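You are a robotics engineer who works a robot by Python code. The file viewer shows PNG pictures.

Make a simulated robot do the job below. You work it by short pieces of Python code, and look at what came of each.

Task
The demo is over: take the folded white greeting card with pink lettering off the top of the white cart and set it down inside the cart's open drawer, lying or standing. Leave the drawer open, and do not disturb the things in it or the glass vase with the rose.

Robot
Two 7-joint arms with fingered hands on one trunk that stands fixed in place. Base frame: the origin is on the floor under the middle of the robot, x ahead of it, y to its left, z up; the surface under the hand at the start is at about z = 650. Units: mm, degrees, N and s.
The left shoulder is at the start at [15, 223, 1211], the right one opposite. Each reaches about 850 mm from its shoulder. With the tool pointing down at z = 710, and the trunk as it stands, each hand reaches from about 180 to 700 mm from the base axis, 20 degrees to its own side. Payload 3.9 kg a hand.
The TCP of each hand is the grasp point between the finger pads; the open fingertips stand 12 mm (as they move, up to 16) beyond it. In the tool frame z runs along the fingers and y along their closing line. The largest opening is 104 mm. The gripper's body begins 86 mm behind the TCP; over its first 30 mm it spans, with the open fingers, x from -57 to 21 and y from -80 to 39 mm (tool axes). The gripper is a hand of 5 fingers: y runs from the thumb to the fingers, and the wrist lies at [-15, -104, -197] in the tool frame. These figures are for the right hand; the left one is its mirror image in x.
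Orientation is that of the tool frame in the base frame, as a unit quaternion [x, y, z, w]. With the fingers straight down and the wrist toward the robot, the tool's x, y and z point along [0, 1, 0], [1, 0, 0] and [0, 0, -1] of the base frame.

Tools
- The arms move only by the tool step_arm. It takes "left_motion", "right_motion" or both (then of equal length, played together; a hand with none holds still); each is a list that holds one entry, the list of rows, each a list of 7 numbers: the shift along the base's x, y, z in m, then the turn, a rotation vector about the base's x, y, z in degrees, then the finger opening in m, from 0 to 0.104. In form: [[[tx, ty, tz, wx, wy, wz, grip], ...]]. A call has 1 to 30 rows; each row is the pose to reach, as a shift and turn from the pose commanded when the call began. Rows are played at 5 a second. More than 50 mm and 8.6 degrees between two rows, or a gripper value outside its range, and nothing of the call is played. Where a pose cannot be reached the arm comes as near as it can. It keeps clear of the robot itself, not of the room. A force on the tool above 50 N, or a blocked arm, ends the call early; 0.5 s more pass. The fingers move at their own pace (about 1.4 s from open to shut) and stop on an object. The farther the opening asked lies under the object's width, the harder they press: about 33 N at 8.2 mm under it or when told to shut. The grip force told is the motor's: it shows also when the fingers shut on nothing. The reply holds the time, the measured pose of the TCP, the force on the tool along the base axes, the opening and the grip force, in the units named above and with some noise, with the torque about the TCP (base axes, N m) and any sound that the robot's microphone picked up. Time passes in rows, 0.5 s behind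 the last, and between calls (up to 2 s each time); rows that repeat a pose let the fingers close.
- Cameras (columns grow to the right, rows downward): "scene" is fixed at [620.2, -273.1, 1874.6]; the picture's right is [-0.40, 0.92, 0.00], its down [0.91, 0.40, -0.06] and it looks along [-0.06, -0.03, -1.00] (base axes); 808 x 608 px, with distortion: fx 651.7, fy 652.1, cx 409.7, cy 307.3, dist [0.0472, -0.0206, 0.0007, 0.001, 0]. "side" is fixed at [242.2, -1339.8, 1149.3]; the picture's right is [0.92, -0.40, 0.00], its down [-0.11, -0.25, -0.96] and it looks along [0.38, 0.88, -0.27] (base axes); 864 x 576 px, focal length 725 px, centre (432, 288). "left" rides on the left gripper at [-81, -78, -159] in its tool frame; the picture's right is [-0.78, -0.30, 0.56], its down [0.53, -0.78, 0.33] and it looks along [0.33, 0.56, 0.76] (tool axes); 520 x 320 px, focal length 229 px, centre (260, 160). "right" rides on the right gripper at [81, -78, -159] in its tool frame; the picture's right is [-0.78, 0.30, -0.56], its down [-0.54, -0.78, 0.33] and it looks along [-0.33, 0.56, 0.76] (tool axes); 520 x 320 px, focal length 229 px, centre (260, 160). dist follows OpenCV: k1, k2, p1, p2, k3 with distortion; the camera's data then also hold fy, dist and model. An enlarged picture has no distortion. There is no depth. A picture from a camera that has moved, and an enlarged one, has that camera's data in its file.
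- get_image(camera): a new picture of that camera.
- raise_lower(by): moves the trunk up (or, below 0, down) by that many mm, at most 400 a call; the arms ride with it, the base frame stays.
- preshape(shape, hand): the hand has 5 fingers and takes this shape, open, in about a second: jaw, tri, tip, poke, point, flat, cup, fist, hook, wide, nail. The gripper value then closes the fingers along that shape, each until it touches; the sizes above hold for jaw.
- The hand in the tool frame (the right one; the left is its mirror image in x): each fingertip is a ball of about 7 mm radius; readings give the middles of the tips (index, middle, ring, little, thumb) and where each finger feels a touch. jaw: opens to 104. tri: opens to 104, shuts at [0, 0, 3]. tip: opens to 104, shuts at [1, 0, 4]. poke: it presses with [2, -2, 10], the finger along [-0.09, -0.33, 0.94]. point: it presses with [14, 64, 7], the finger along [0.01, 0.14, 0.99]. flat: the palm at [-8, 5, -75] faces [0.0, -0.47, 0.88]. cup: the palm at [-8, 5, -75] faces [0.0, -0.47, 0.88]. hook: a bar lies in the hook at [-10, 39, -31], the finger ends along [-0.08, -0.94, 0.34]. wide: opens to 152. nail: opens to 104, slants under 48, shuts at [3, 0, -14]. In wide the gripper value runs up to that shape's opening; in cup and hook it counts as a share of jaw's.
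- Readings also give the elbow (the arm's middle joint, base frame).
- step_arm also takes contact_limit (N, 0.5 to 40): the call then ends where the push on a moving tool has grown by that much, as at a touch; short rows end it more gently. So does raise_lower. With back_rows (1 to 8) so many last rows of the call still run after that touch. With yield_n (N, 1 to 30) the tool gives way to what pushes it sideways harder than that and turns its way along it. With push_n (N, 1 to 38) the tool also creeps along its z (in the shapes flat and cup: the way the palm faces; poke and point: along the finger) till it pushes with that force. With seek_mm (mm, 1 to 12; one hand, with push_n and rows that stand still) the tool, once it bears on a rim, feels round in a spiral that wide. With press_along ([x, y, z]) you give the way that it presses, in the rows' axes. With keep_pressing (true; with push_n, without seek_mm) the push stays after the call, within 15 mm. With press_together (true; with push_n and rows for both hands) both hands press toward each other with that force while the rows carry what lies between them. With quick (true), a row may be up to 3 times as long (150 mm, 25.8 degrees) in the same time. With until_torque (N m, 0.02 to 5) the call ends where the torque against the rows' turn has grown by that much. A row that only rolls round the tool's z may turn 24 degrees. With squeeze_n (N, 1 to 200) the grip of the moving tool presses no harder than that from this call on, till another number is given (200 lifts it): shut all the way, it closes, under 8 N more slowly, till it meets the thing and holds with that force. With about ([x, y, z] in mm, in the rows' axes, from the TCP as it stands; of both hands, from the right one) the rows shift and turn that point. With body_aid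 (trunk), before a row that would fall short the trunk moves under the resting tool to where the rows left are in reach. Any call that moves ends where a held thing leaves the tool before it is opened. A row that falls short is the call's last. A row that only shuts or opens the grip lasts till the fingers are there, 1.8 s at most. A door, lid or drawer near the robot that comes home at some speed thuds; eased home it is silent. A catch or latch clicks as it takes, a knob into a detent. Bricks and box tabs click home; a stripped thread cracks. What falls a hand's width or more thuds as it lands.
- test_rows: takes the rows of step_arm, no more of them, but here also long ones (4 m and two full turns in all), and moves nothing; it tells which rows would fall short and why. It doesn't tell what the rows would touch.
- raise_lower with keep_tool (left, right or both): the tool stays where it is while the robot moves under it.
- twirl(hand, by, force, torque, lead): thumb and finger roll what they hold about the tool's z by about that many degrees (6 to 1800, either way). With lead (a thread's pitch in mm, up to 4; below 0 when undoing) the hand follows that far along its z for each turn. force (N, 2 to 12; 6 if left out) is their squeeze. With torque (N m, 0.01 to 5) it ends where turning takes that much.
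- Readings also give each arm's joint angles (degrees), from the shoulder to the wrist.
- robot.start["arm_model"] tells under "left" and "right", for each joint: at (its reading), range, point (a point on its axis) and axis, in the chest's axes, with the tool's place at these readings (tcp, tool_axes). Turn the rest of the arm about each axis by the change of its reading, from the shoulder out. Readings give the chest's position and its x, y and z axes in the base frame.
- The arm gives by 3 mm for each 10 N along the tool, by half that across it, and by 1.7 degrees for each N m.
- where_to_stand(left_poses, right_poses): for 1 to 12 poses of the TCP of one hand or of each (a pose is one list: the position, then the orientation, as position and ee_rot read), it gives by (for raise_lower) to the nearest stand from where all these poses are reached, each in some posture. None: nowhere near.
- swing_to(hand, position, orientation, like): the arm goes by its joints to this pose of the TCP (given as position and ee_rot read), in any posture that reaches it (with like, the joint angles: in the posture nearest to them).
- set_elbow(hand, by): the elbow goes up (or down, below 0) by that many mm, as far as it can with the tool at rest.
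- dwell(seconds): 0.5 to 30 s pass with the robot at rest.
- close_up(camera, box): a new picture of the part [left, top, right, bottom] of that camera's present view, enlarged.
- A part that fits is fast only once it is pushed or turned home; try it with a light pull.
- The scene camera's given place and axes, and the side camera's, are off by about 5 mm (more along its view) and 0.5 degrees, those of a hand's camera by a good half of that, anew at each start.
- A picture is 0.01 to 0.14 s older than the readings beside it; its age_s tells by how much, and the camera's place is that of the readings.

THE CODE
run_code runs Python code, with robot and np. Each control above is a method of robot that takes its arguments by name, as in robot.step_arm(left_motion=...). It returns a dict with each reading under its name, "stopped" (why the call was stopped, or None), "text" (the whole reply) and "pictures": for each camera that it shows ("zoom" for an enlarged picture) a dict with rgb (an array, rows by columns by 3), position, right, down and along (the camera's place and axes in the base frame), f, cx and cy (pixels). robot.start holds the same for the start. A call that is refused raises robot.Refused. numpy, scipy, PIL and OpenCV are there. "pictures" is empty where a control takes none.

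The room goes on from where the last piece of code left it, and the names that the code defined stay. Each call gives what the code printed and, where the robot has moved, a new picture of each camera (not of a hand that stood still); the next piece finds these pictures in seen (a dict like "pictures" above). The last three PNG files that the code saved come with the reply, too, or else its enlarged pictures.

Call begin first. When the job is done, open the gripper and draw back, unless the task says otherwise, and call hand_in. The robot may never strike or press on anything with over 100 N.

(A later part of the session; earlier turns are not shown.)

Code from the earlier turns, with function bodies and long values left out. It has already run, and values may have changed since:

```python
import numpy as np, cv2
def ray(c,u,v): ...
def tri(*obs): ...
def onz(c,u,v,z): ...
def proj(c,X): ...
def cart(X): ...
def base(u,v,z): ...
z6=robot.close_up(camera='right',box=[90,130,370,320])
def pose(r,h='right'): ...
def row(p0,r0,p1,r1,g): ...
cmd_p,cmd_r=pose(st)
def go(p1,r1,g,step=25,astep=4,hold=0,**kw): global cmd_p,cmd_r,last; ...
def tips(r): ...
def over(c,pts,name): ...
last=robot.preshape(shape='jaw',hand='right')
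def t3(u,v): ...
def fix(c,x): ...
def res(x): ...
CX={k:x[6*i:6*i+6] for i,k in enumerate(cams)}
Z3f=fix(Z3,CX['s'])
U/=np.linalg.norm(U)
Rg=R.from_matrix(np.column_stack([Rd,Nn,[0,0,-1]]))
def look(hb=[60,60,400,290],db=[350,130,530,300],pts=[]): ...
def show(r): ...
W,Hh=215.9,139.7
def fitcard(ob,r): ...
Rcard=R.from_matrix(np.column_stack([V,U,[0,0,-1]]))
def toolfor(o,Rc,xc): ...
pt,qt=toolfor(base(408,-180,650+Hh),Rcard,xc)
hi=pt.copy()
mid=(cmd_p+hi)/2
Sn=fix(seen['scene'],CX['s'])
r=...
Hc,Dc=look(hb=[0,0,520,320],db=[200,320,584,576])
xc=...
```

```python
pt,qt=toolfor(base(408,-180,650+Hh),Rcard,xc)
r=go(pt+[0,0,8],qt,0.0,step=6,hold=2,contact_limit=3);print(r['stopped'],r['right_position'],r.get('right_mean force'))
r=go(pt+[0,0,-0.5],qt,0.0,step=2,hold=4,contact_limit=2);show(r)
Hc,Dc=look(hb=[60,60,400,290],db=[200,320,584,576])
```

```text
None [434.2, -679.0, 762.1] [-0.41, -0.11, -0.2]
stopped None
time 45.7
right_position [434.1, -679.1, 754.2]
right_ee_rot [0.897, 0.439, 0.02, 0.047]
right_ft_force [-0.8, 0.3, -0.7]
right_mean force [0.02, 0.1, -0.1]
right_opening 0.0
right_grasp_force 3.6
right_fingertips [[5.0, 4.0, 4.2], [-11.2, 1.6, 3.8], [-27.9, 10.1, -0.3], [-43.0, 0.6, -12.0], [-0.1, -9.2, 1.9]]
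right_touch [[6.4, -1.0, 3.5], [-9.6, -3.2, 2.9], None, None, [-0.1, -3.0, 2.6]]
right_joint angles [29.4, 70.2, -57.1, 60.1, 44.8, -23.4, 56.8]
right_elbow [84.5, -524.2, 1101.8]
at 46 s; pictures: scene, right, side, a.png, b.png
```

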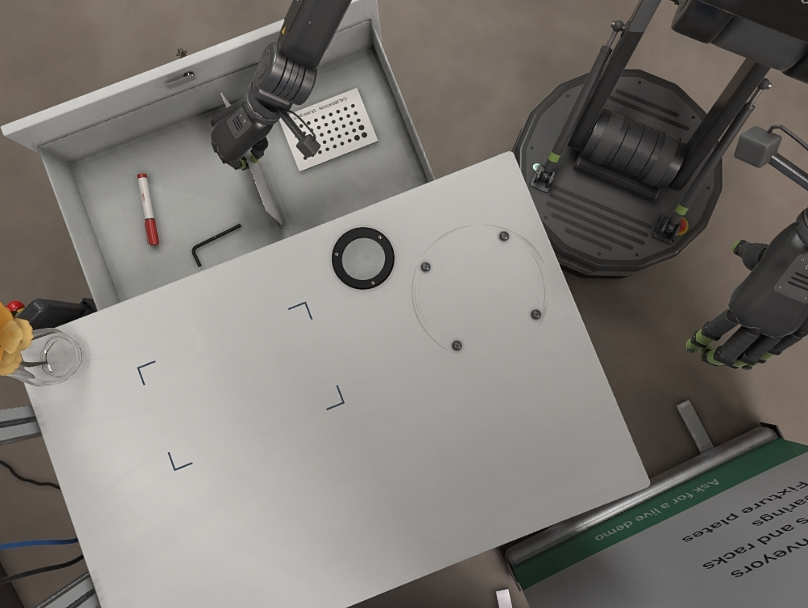

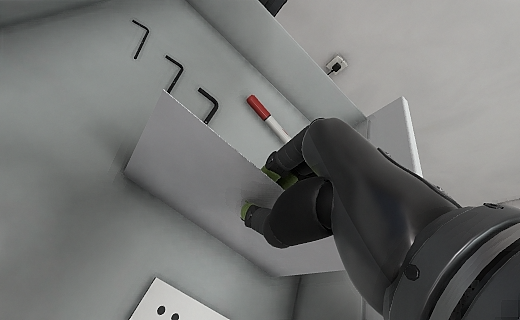

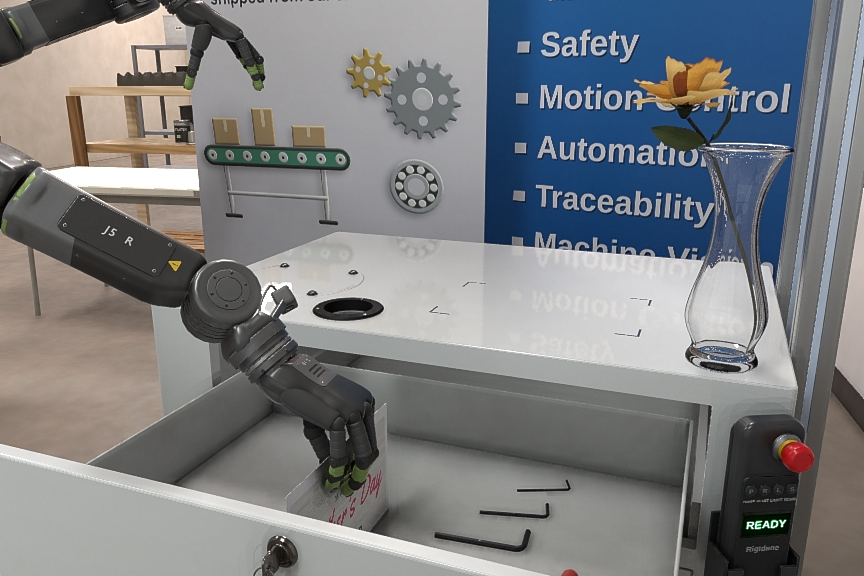

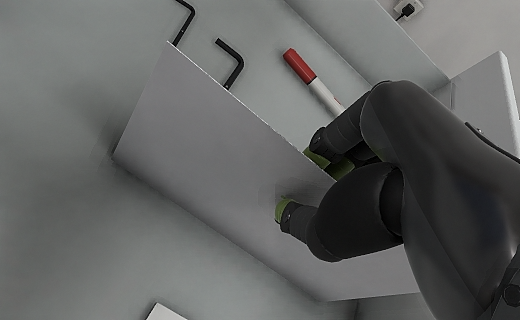

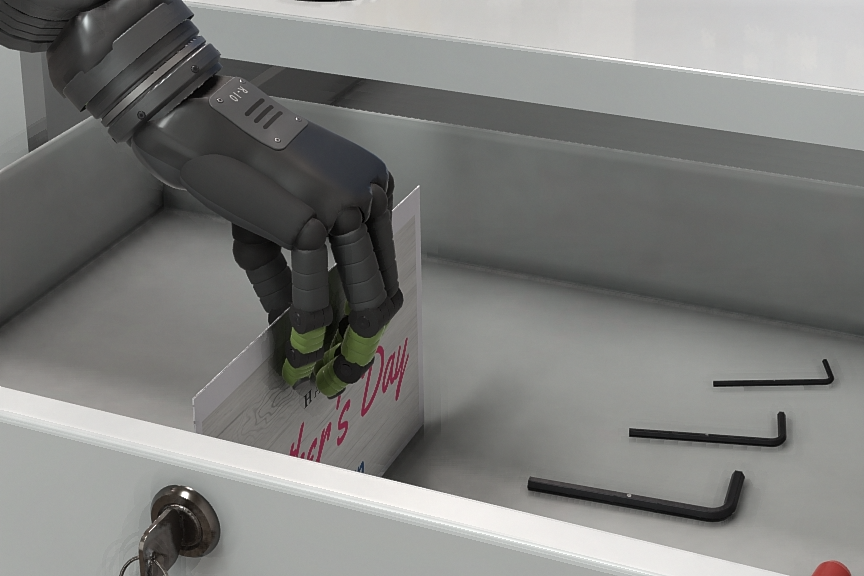

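```python
rows=[[0,0,0,0,0,0,g] for g in (0.004,0.004,0.004,0.008,0.008,0.008,0.012,0.012,0.012,0.012)]
last=r=robot.step_arm(right_motion=[rows]);show(r)
Hc,Dc=look(hb=[60,60,400,290],db=[200,320,584,576])
Sc=fix(robot.close_up(camera='scene',box=[170,70,350,250])['pictures']['zoom'],CX['s']);over(Sc,[],'c.png')
```

```text
stopped None
time 48.7
right_position [434.1, -679.1, 754.3]
right_ee_rot [0.897, 0.439, 0.02, 0.047]
right_ft_force [0.1, -0.7, -0.6]
right_mean force [0.06, 0.14, 0.03]
right_opening 14.2
right_grasp_force 0.0
right_fingertips [[5.7, 12.3, 4.3], [-10.7, 12.8, 4.3], [-27.8, 13.6, -0.7], [-41.7, 16.4, -12.0], [0.0, -14.4, 3.1]]
right_touch None
right_joint angles [29.4, 70.2, -57.1, 60.1, 44.8, -23.4, 56.8]
right_elbow [85.3, -525.8, 1103.9]
at 49 s; pictures: scene, right, side, a.png, b.png, c.png
```

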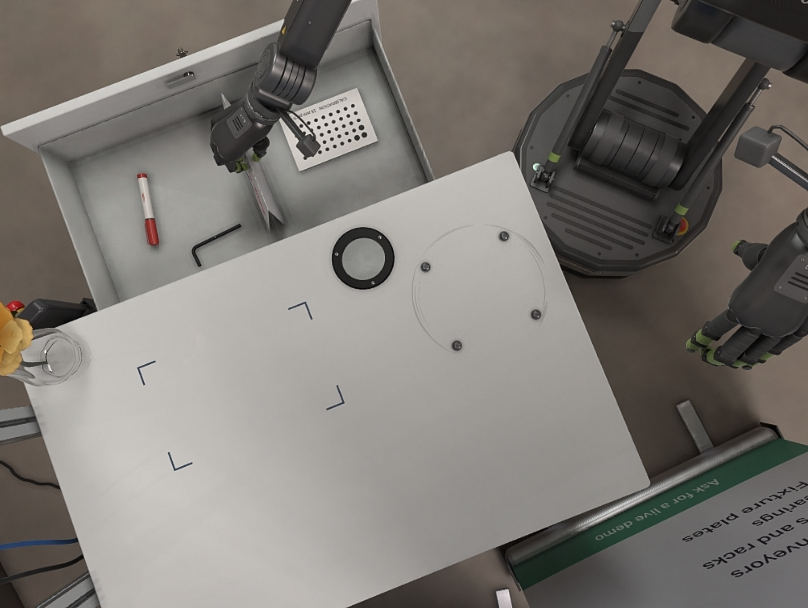

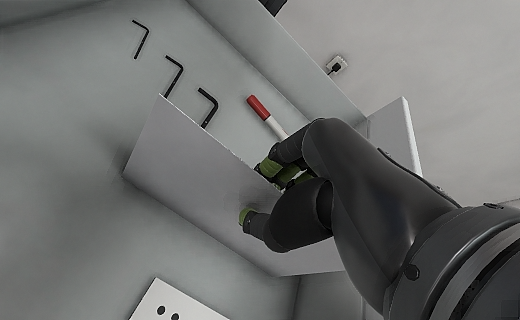

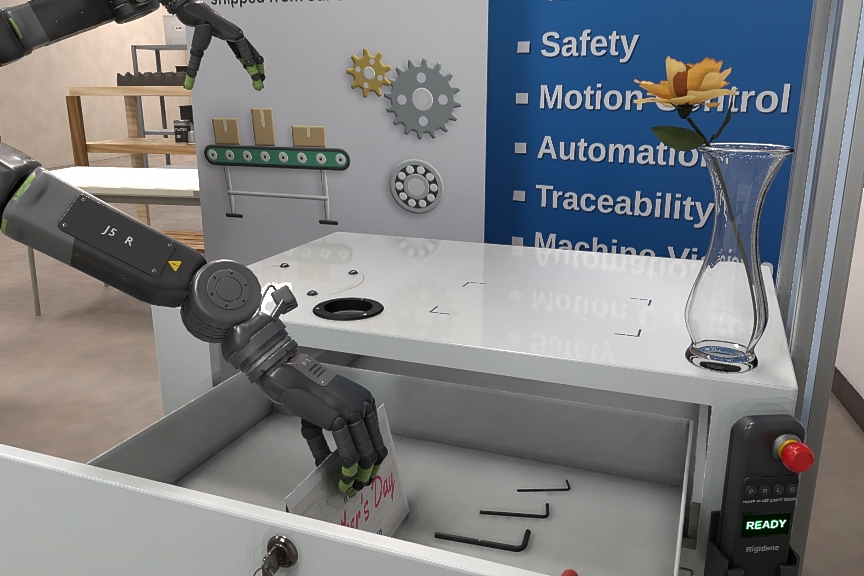

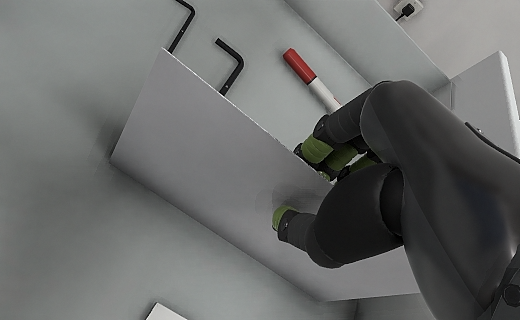

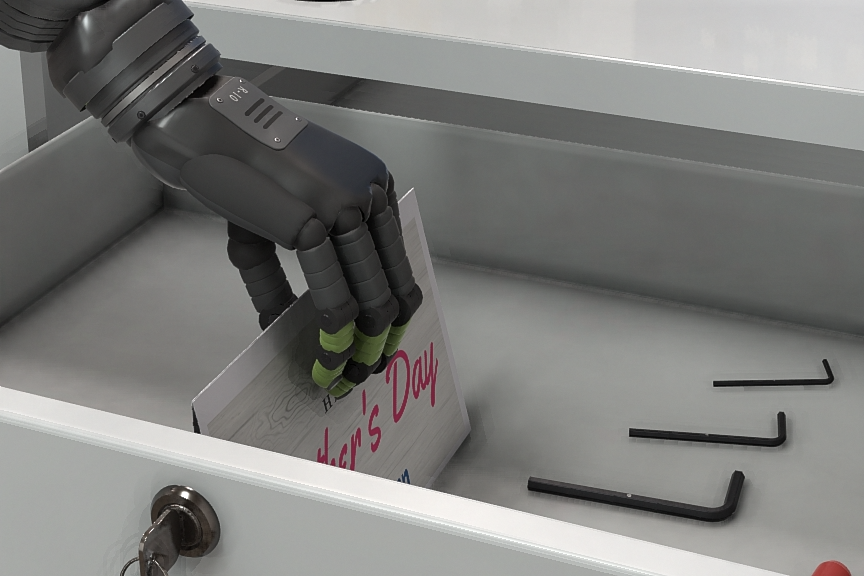

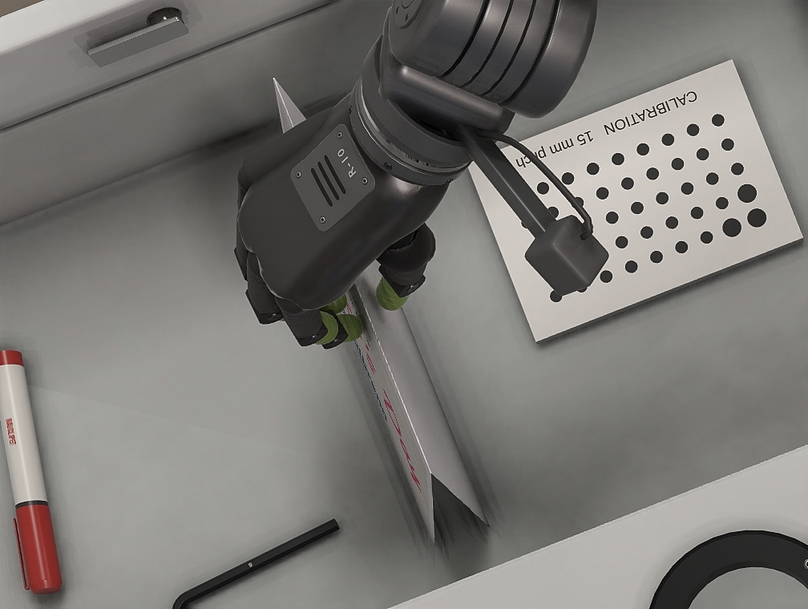

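```python
rows=[[0,0,0,0,0,0,g] for g in np.repeat([0.016,0.020,0.024,0.028,0.032,0.036],4).tolist()]
last=r=robot.step_arm(right_motion=[rows]);show(r)
Hc,Dc=look(hb=[60,60,400,290],db=[200,320,584,576])
Sc=fix(robot.close_up(camera='scene',box=[170,70,350,250])['pictures']['zoom'],CX['s']);over(Sc,[],'c.png')
```

```text
stopped None
time 53.7
right_position [434.1, -679.1, 754.3]
right_ee_rot [0.897, 0.439, 0.02, 0.047]
right_ft_force [-0.3, 0.1, 1.0]
right_mean force [-0.02, 0.04, -0.02]
right_opening 36.9
right_grasp_force 0.1
right_fingertips [[5.9, 24.5, 4.3], [-11.3, 25.3, 4.9], [-27.4, 25.5, 0.4], [-42.6, 27.4, -11.9], [-0.7, -26.1, 3.2]]
right_touch None
right_joint angles [29.4, 70.2, -57.1, 60.1, 44.8, -23.4, 56.8]
right_elbow [85.3, -525.8, 1103.9]
at 54 s; pictures: scene, right, side, a.png, b.png, c.png
```

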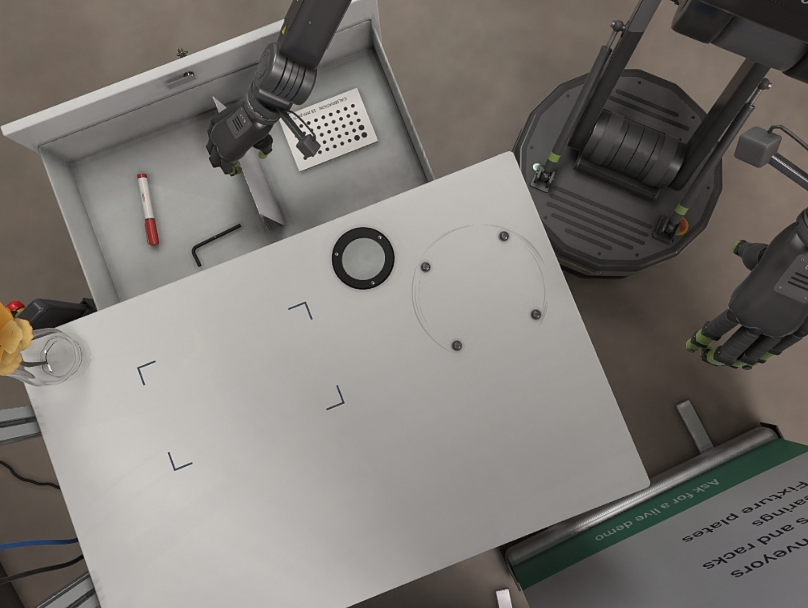

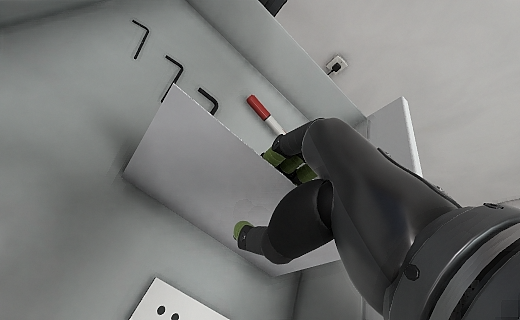

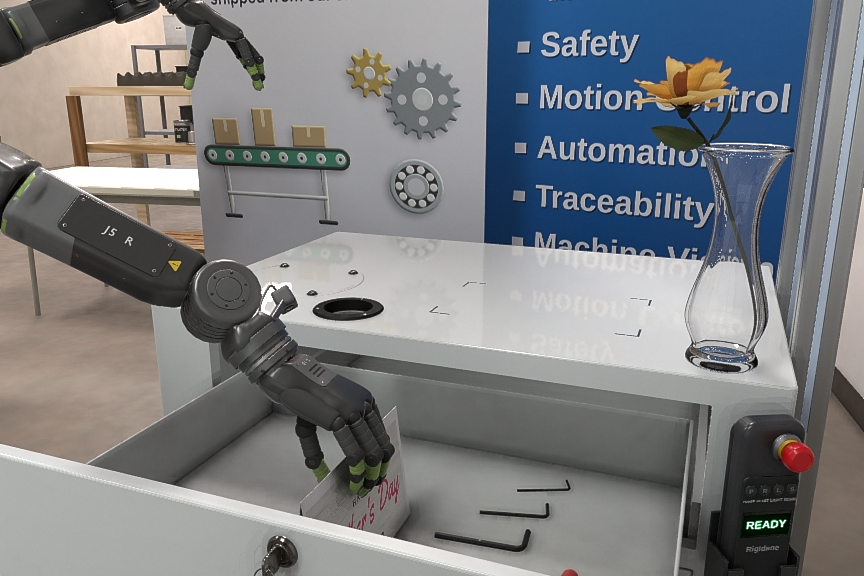

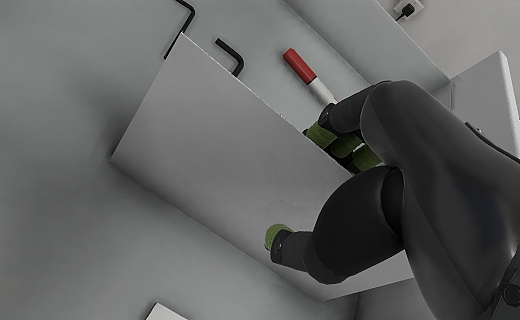

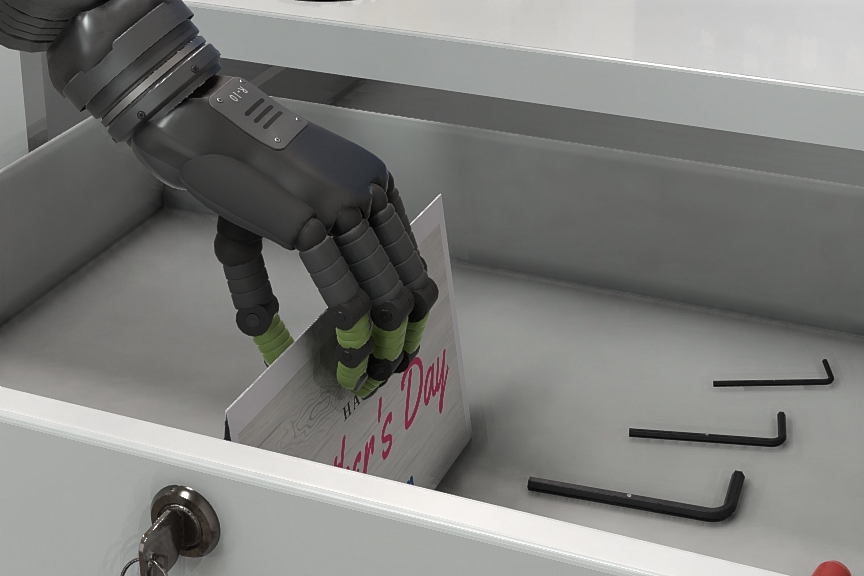

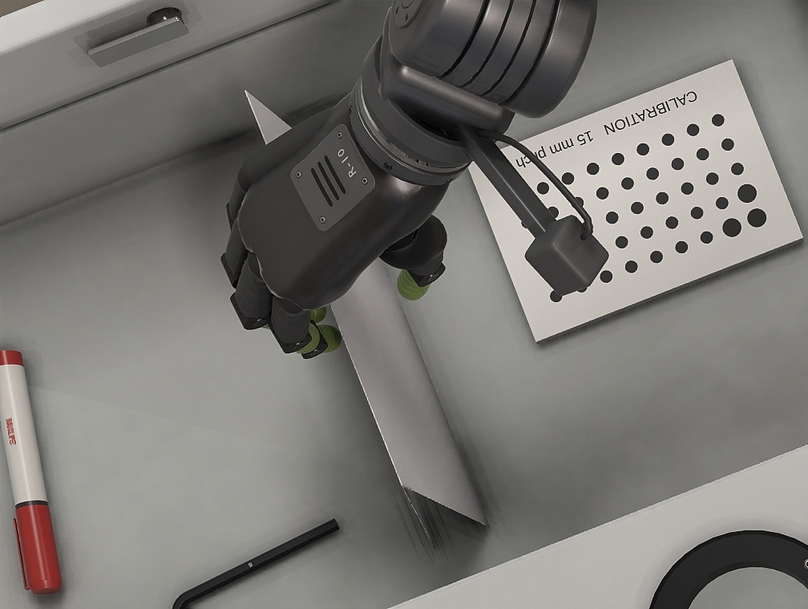

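```python
rows=[[0,0,0,0,0,0,g] for g in np.repeat([0.040,0.044,0.048,0.054,0.062,0.070],3).tolist()]
last=r=robot.step_arm(right_motion=[rows]);last=r=robot.dwell(seconds=2);show(r)
Hc,Dc=look(hb=[60,60,400,290],db=[200,320,584,576])
Sc=fix(robot.close_up(camera='scene',box=[170,70,350,250])['pictures']['zoom'],CX['s']);over(Sc,[],'c.png')
```

```text
stopped None
time 60.7
right_position [434.1, -679.1, 754.2]
right_ee_rot [0.897, 0.439, 0.02, 0.047]
right_ft_force [0.3, 0.3, 0.0]
right_mean force [0.1, 0.03, 0.17]
right_opening 67.3
right_grasp_force 0.1
right_fingertips [[5.9, 41.6, 4.4], [-10.9, 42.0, 3.6], [-26.7, 42.0, 0.1], [-42.0, 43.1, -11.7], [0.5, -43.5, 2.3]]
right_touch None
right_joint angles [29.4, 70.2, -57.1, 60.1, 44.8, -23.4, 56.8]
right_elbow [85.3, -525.8, 1103.9]
at 61 s; pictures: scene, right, side, a.png, b.png, c.png
```

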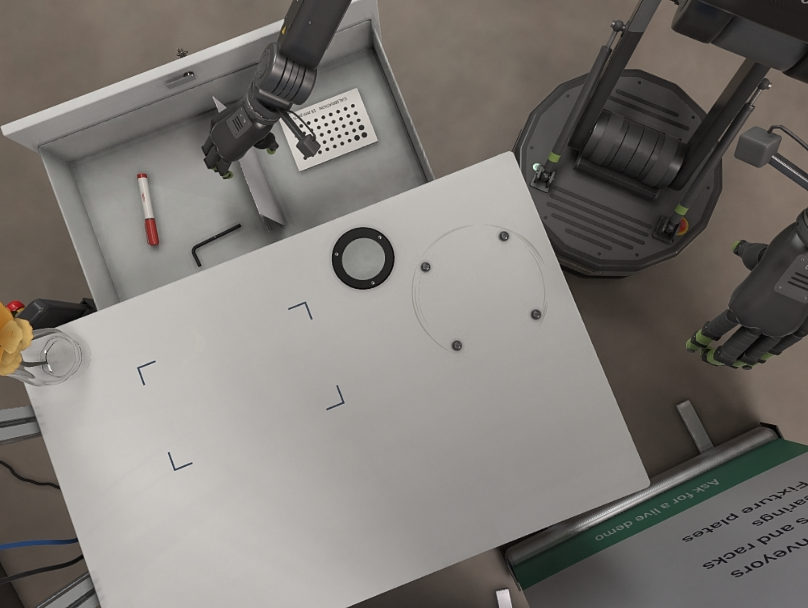

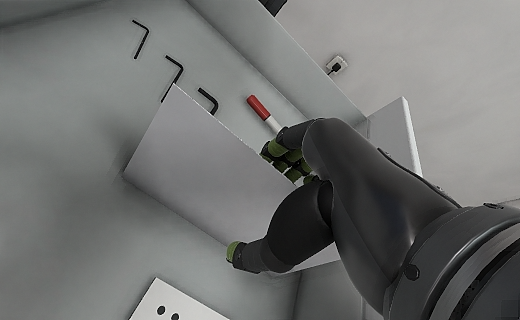

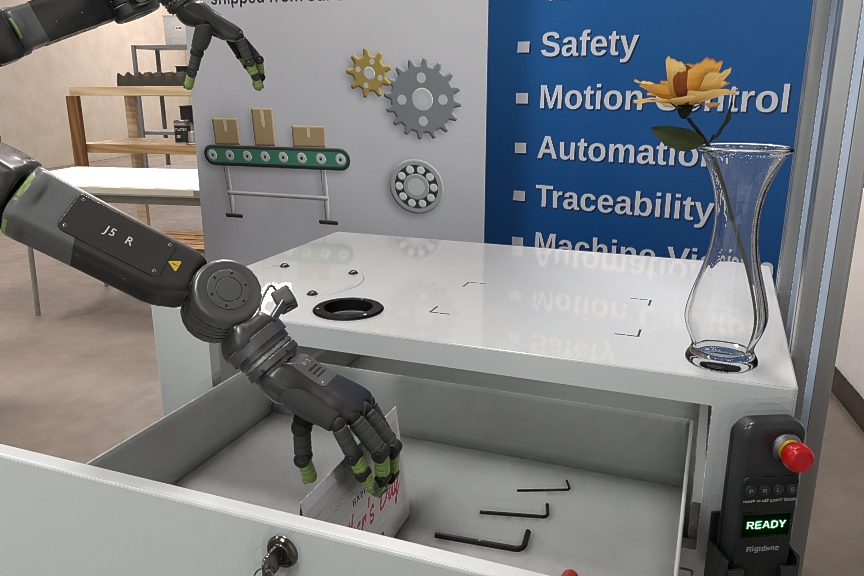

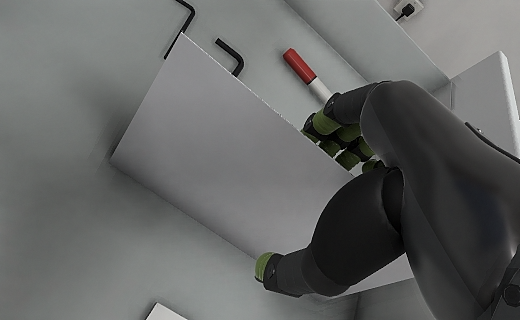

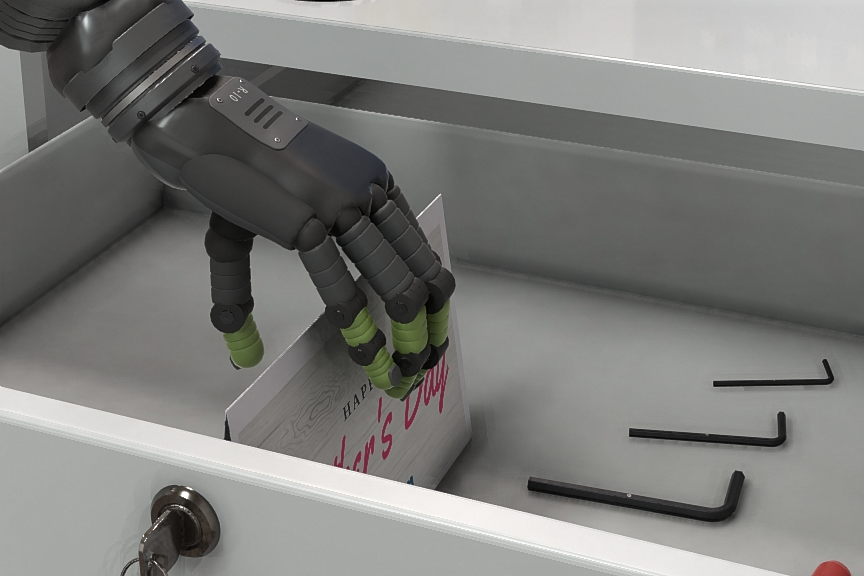

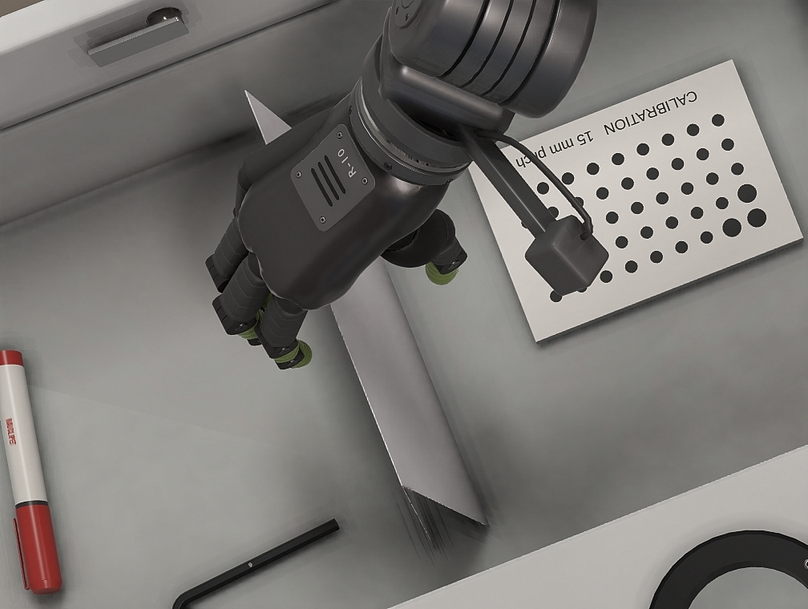

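```python
r=go(cmd_p+U*10+np.array([0,0,15]),qt,0.07,step=6)
r=go(cmd_p+np.array([0,0,60]),qt,0.07,step=10);print(r['stopped'])
p2=cmd_p.copy();p2[2]=1060
r=go(p2,qt,0.07,step=25);print(r['stopped'])
r=go([300,-520,1090],qt,0.10,step=25,hold=2)
last=r=robot.dwell(seconds=5);show(r)
Hc,Dc=look(hb=[0,0,520,320],db=[200,320,584,576])
Sc=fix(robot.close_up(camera='scene',box=[0,0,460,345])['pictures']['zoom'],CX['s']);over(Sc,[],'c.png')
```

```text
None
None
stopped None
time 75.0
right_position [299.9, -517.8, 1091.9]
right_ee_rot [0.897, 0.439, 0.02, 0.047]
right_ft_force [-0.2, 0.6, -0.2]
right_mean force [-0.03, -0.03, 0.02]
right_opening 94.8
right_grasp_force 0.0
right_fingertips [[6.5, 55.7, 4.2], [-11.1, 55.9, 3.6], [-27.0, 58.5, 0.6], [-42.5, 55.8, -17.9], [0.9, -58.7, 2.4]]
right_touch None
right_joint angles [54.0, 120.5, -51.6, 131.2, 67.7, -60.4, 66.7]
right_elbow [-100.7, -512.9, 1312.8]
at 75 s; pictures: scene, right, side, a.png, b.png, c.png
```

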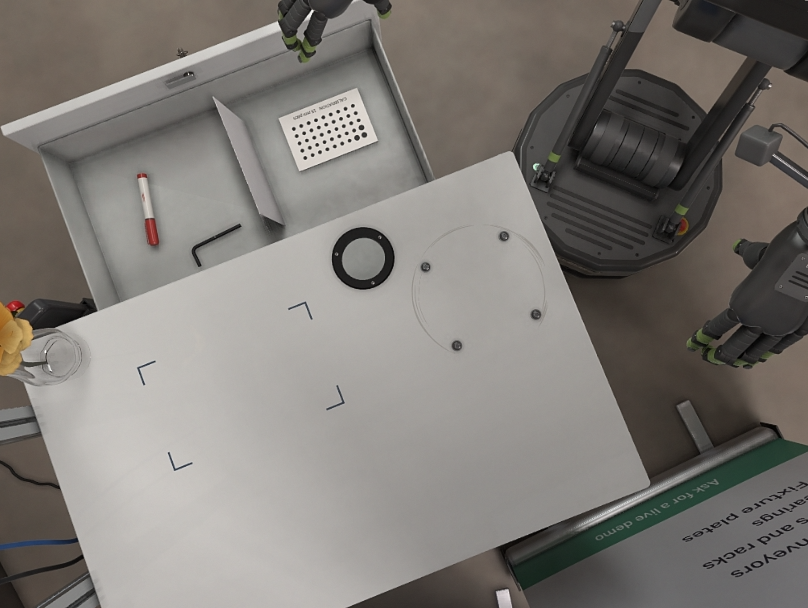

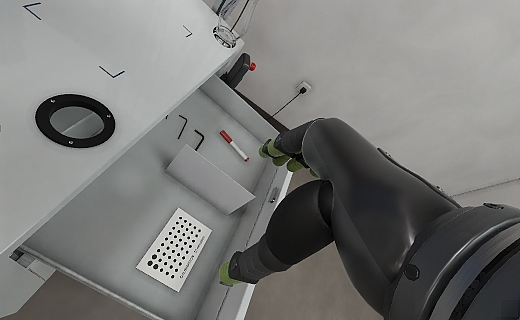

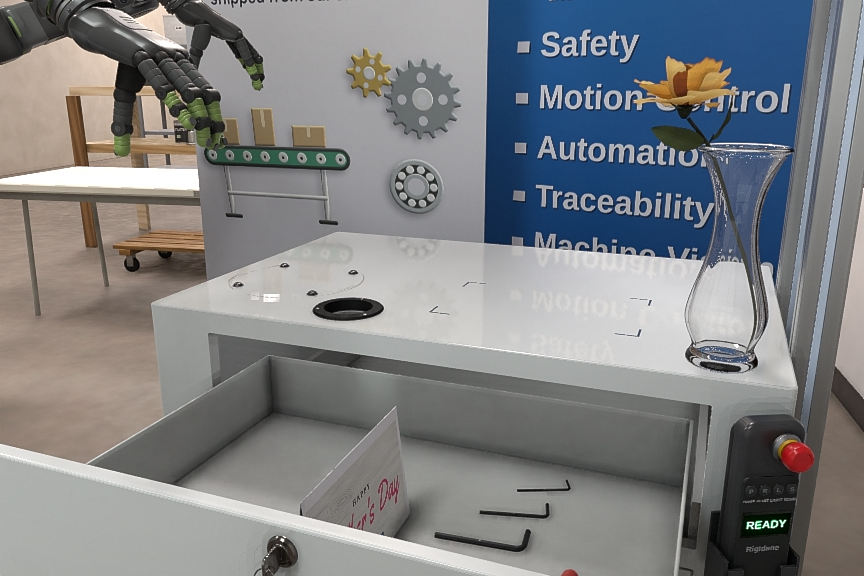

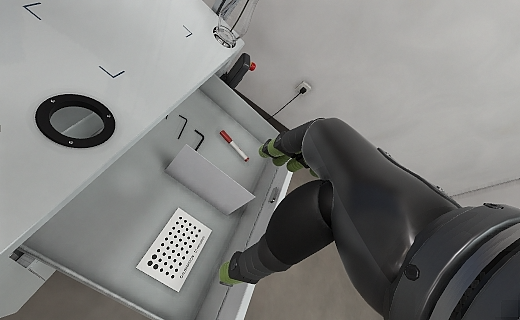

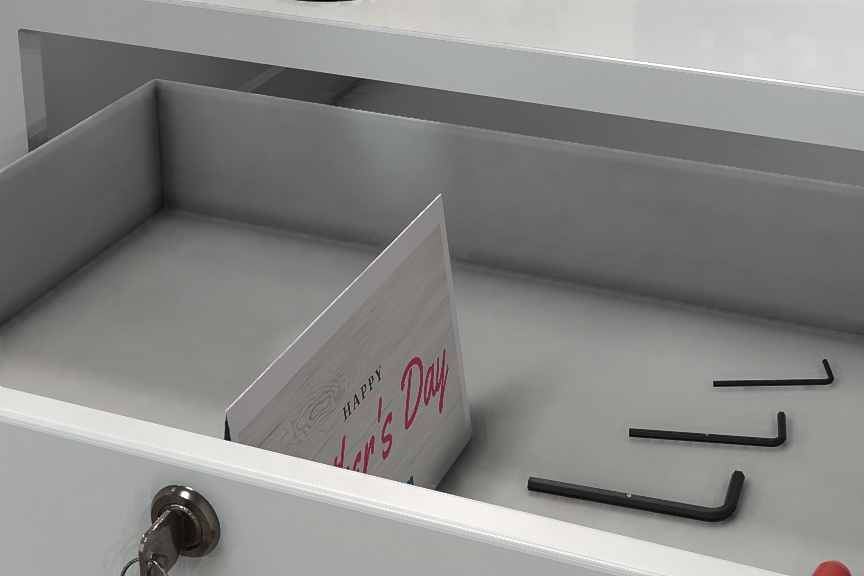

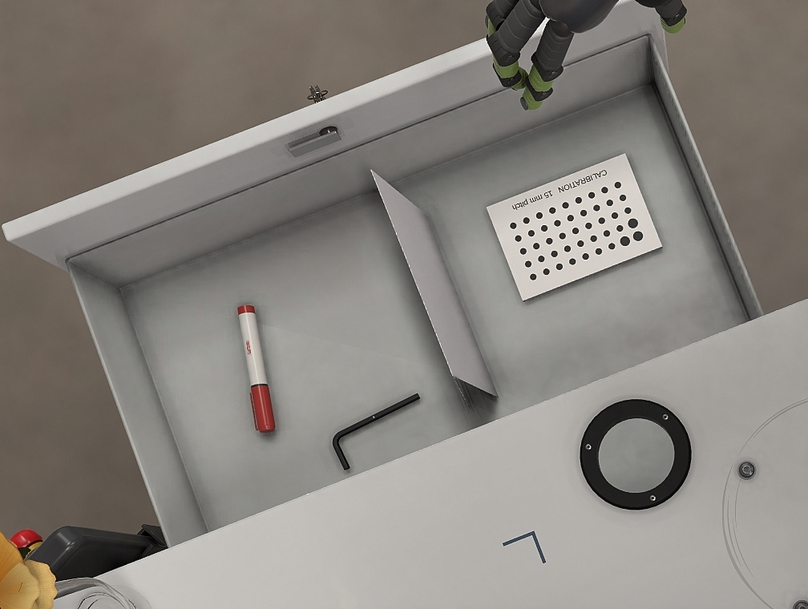

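Request:
hand_in()

```text
Handed in.
```

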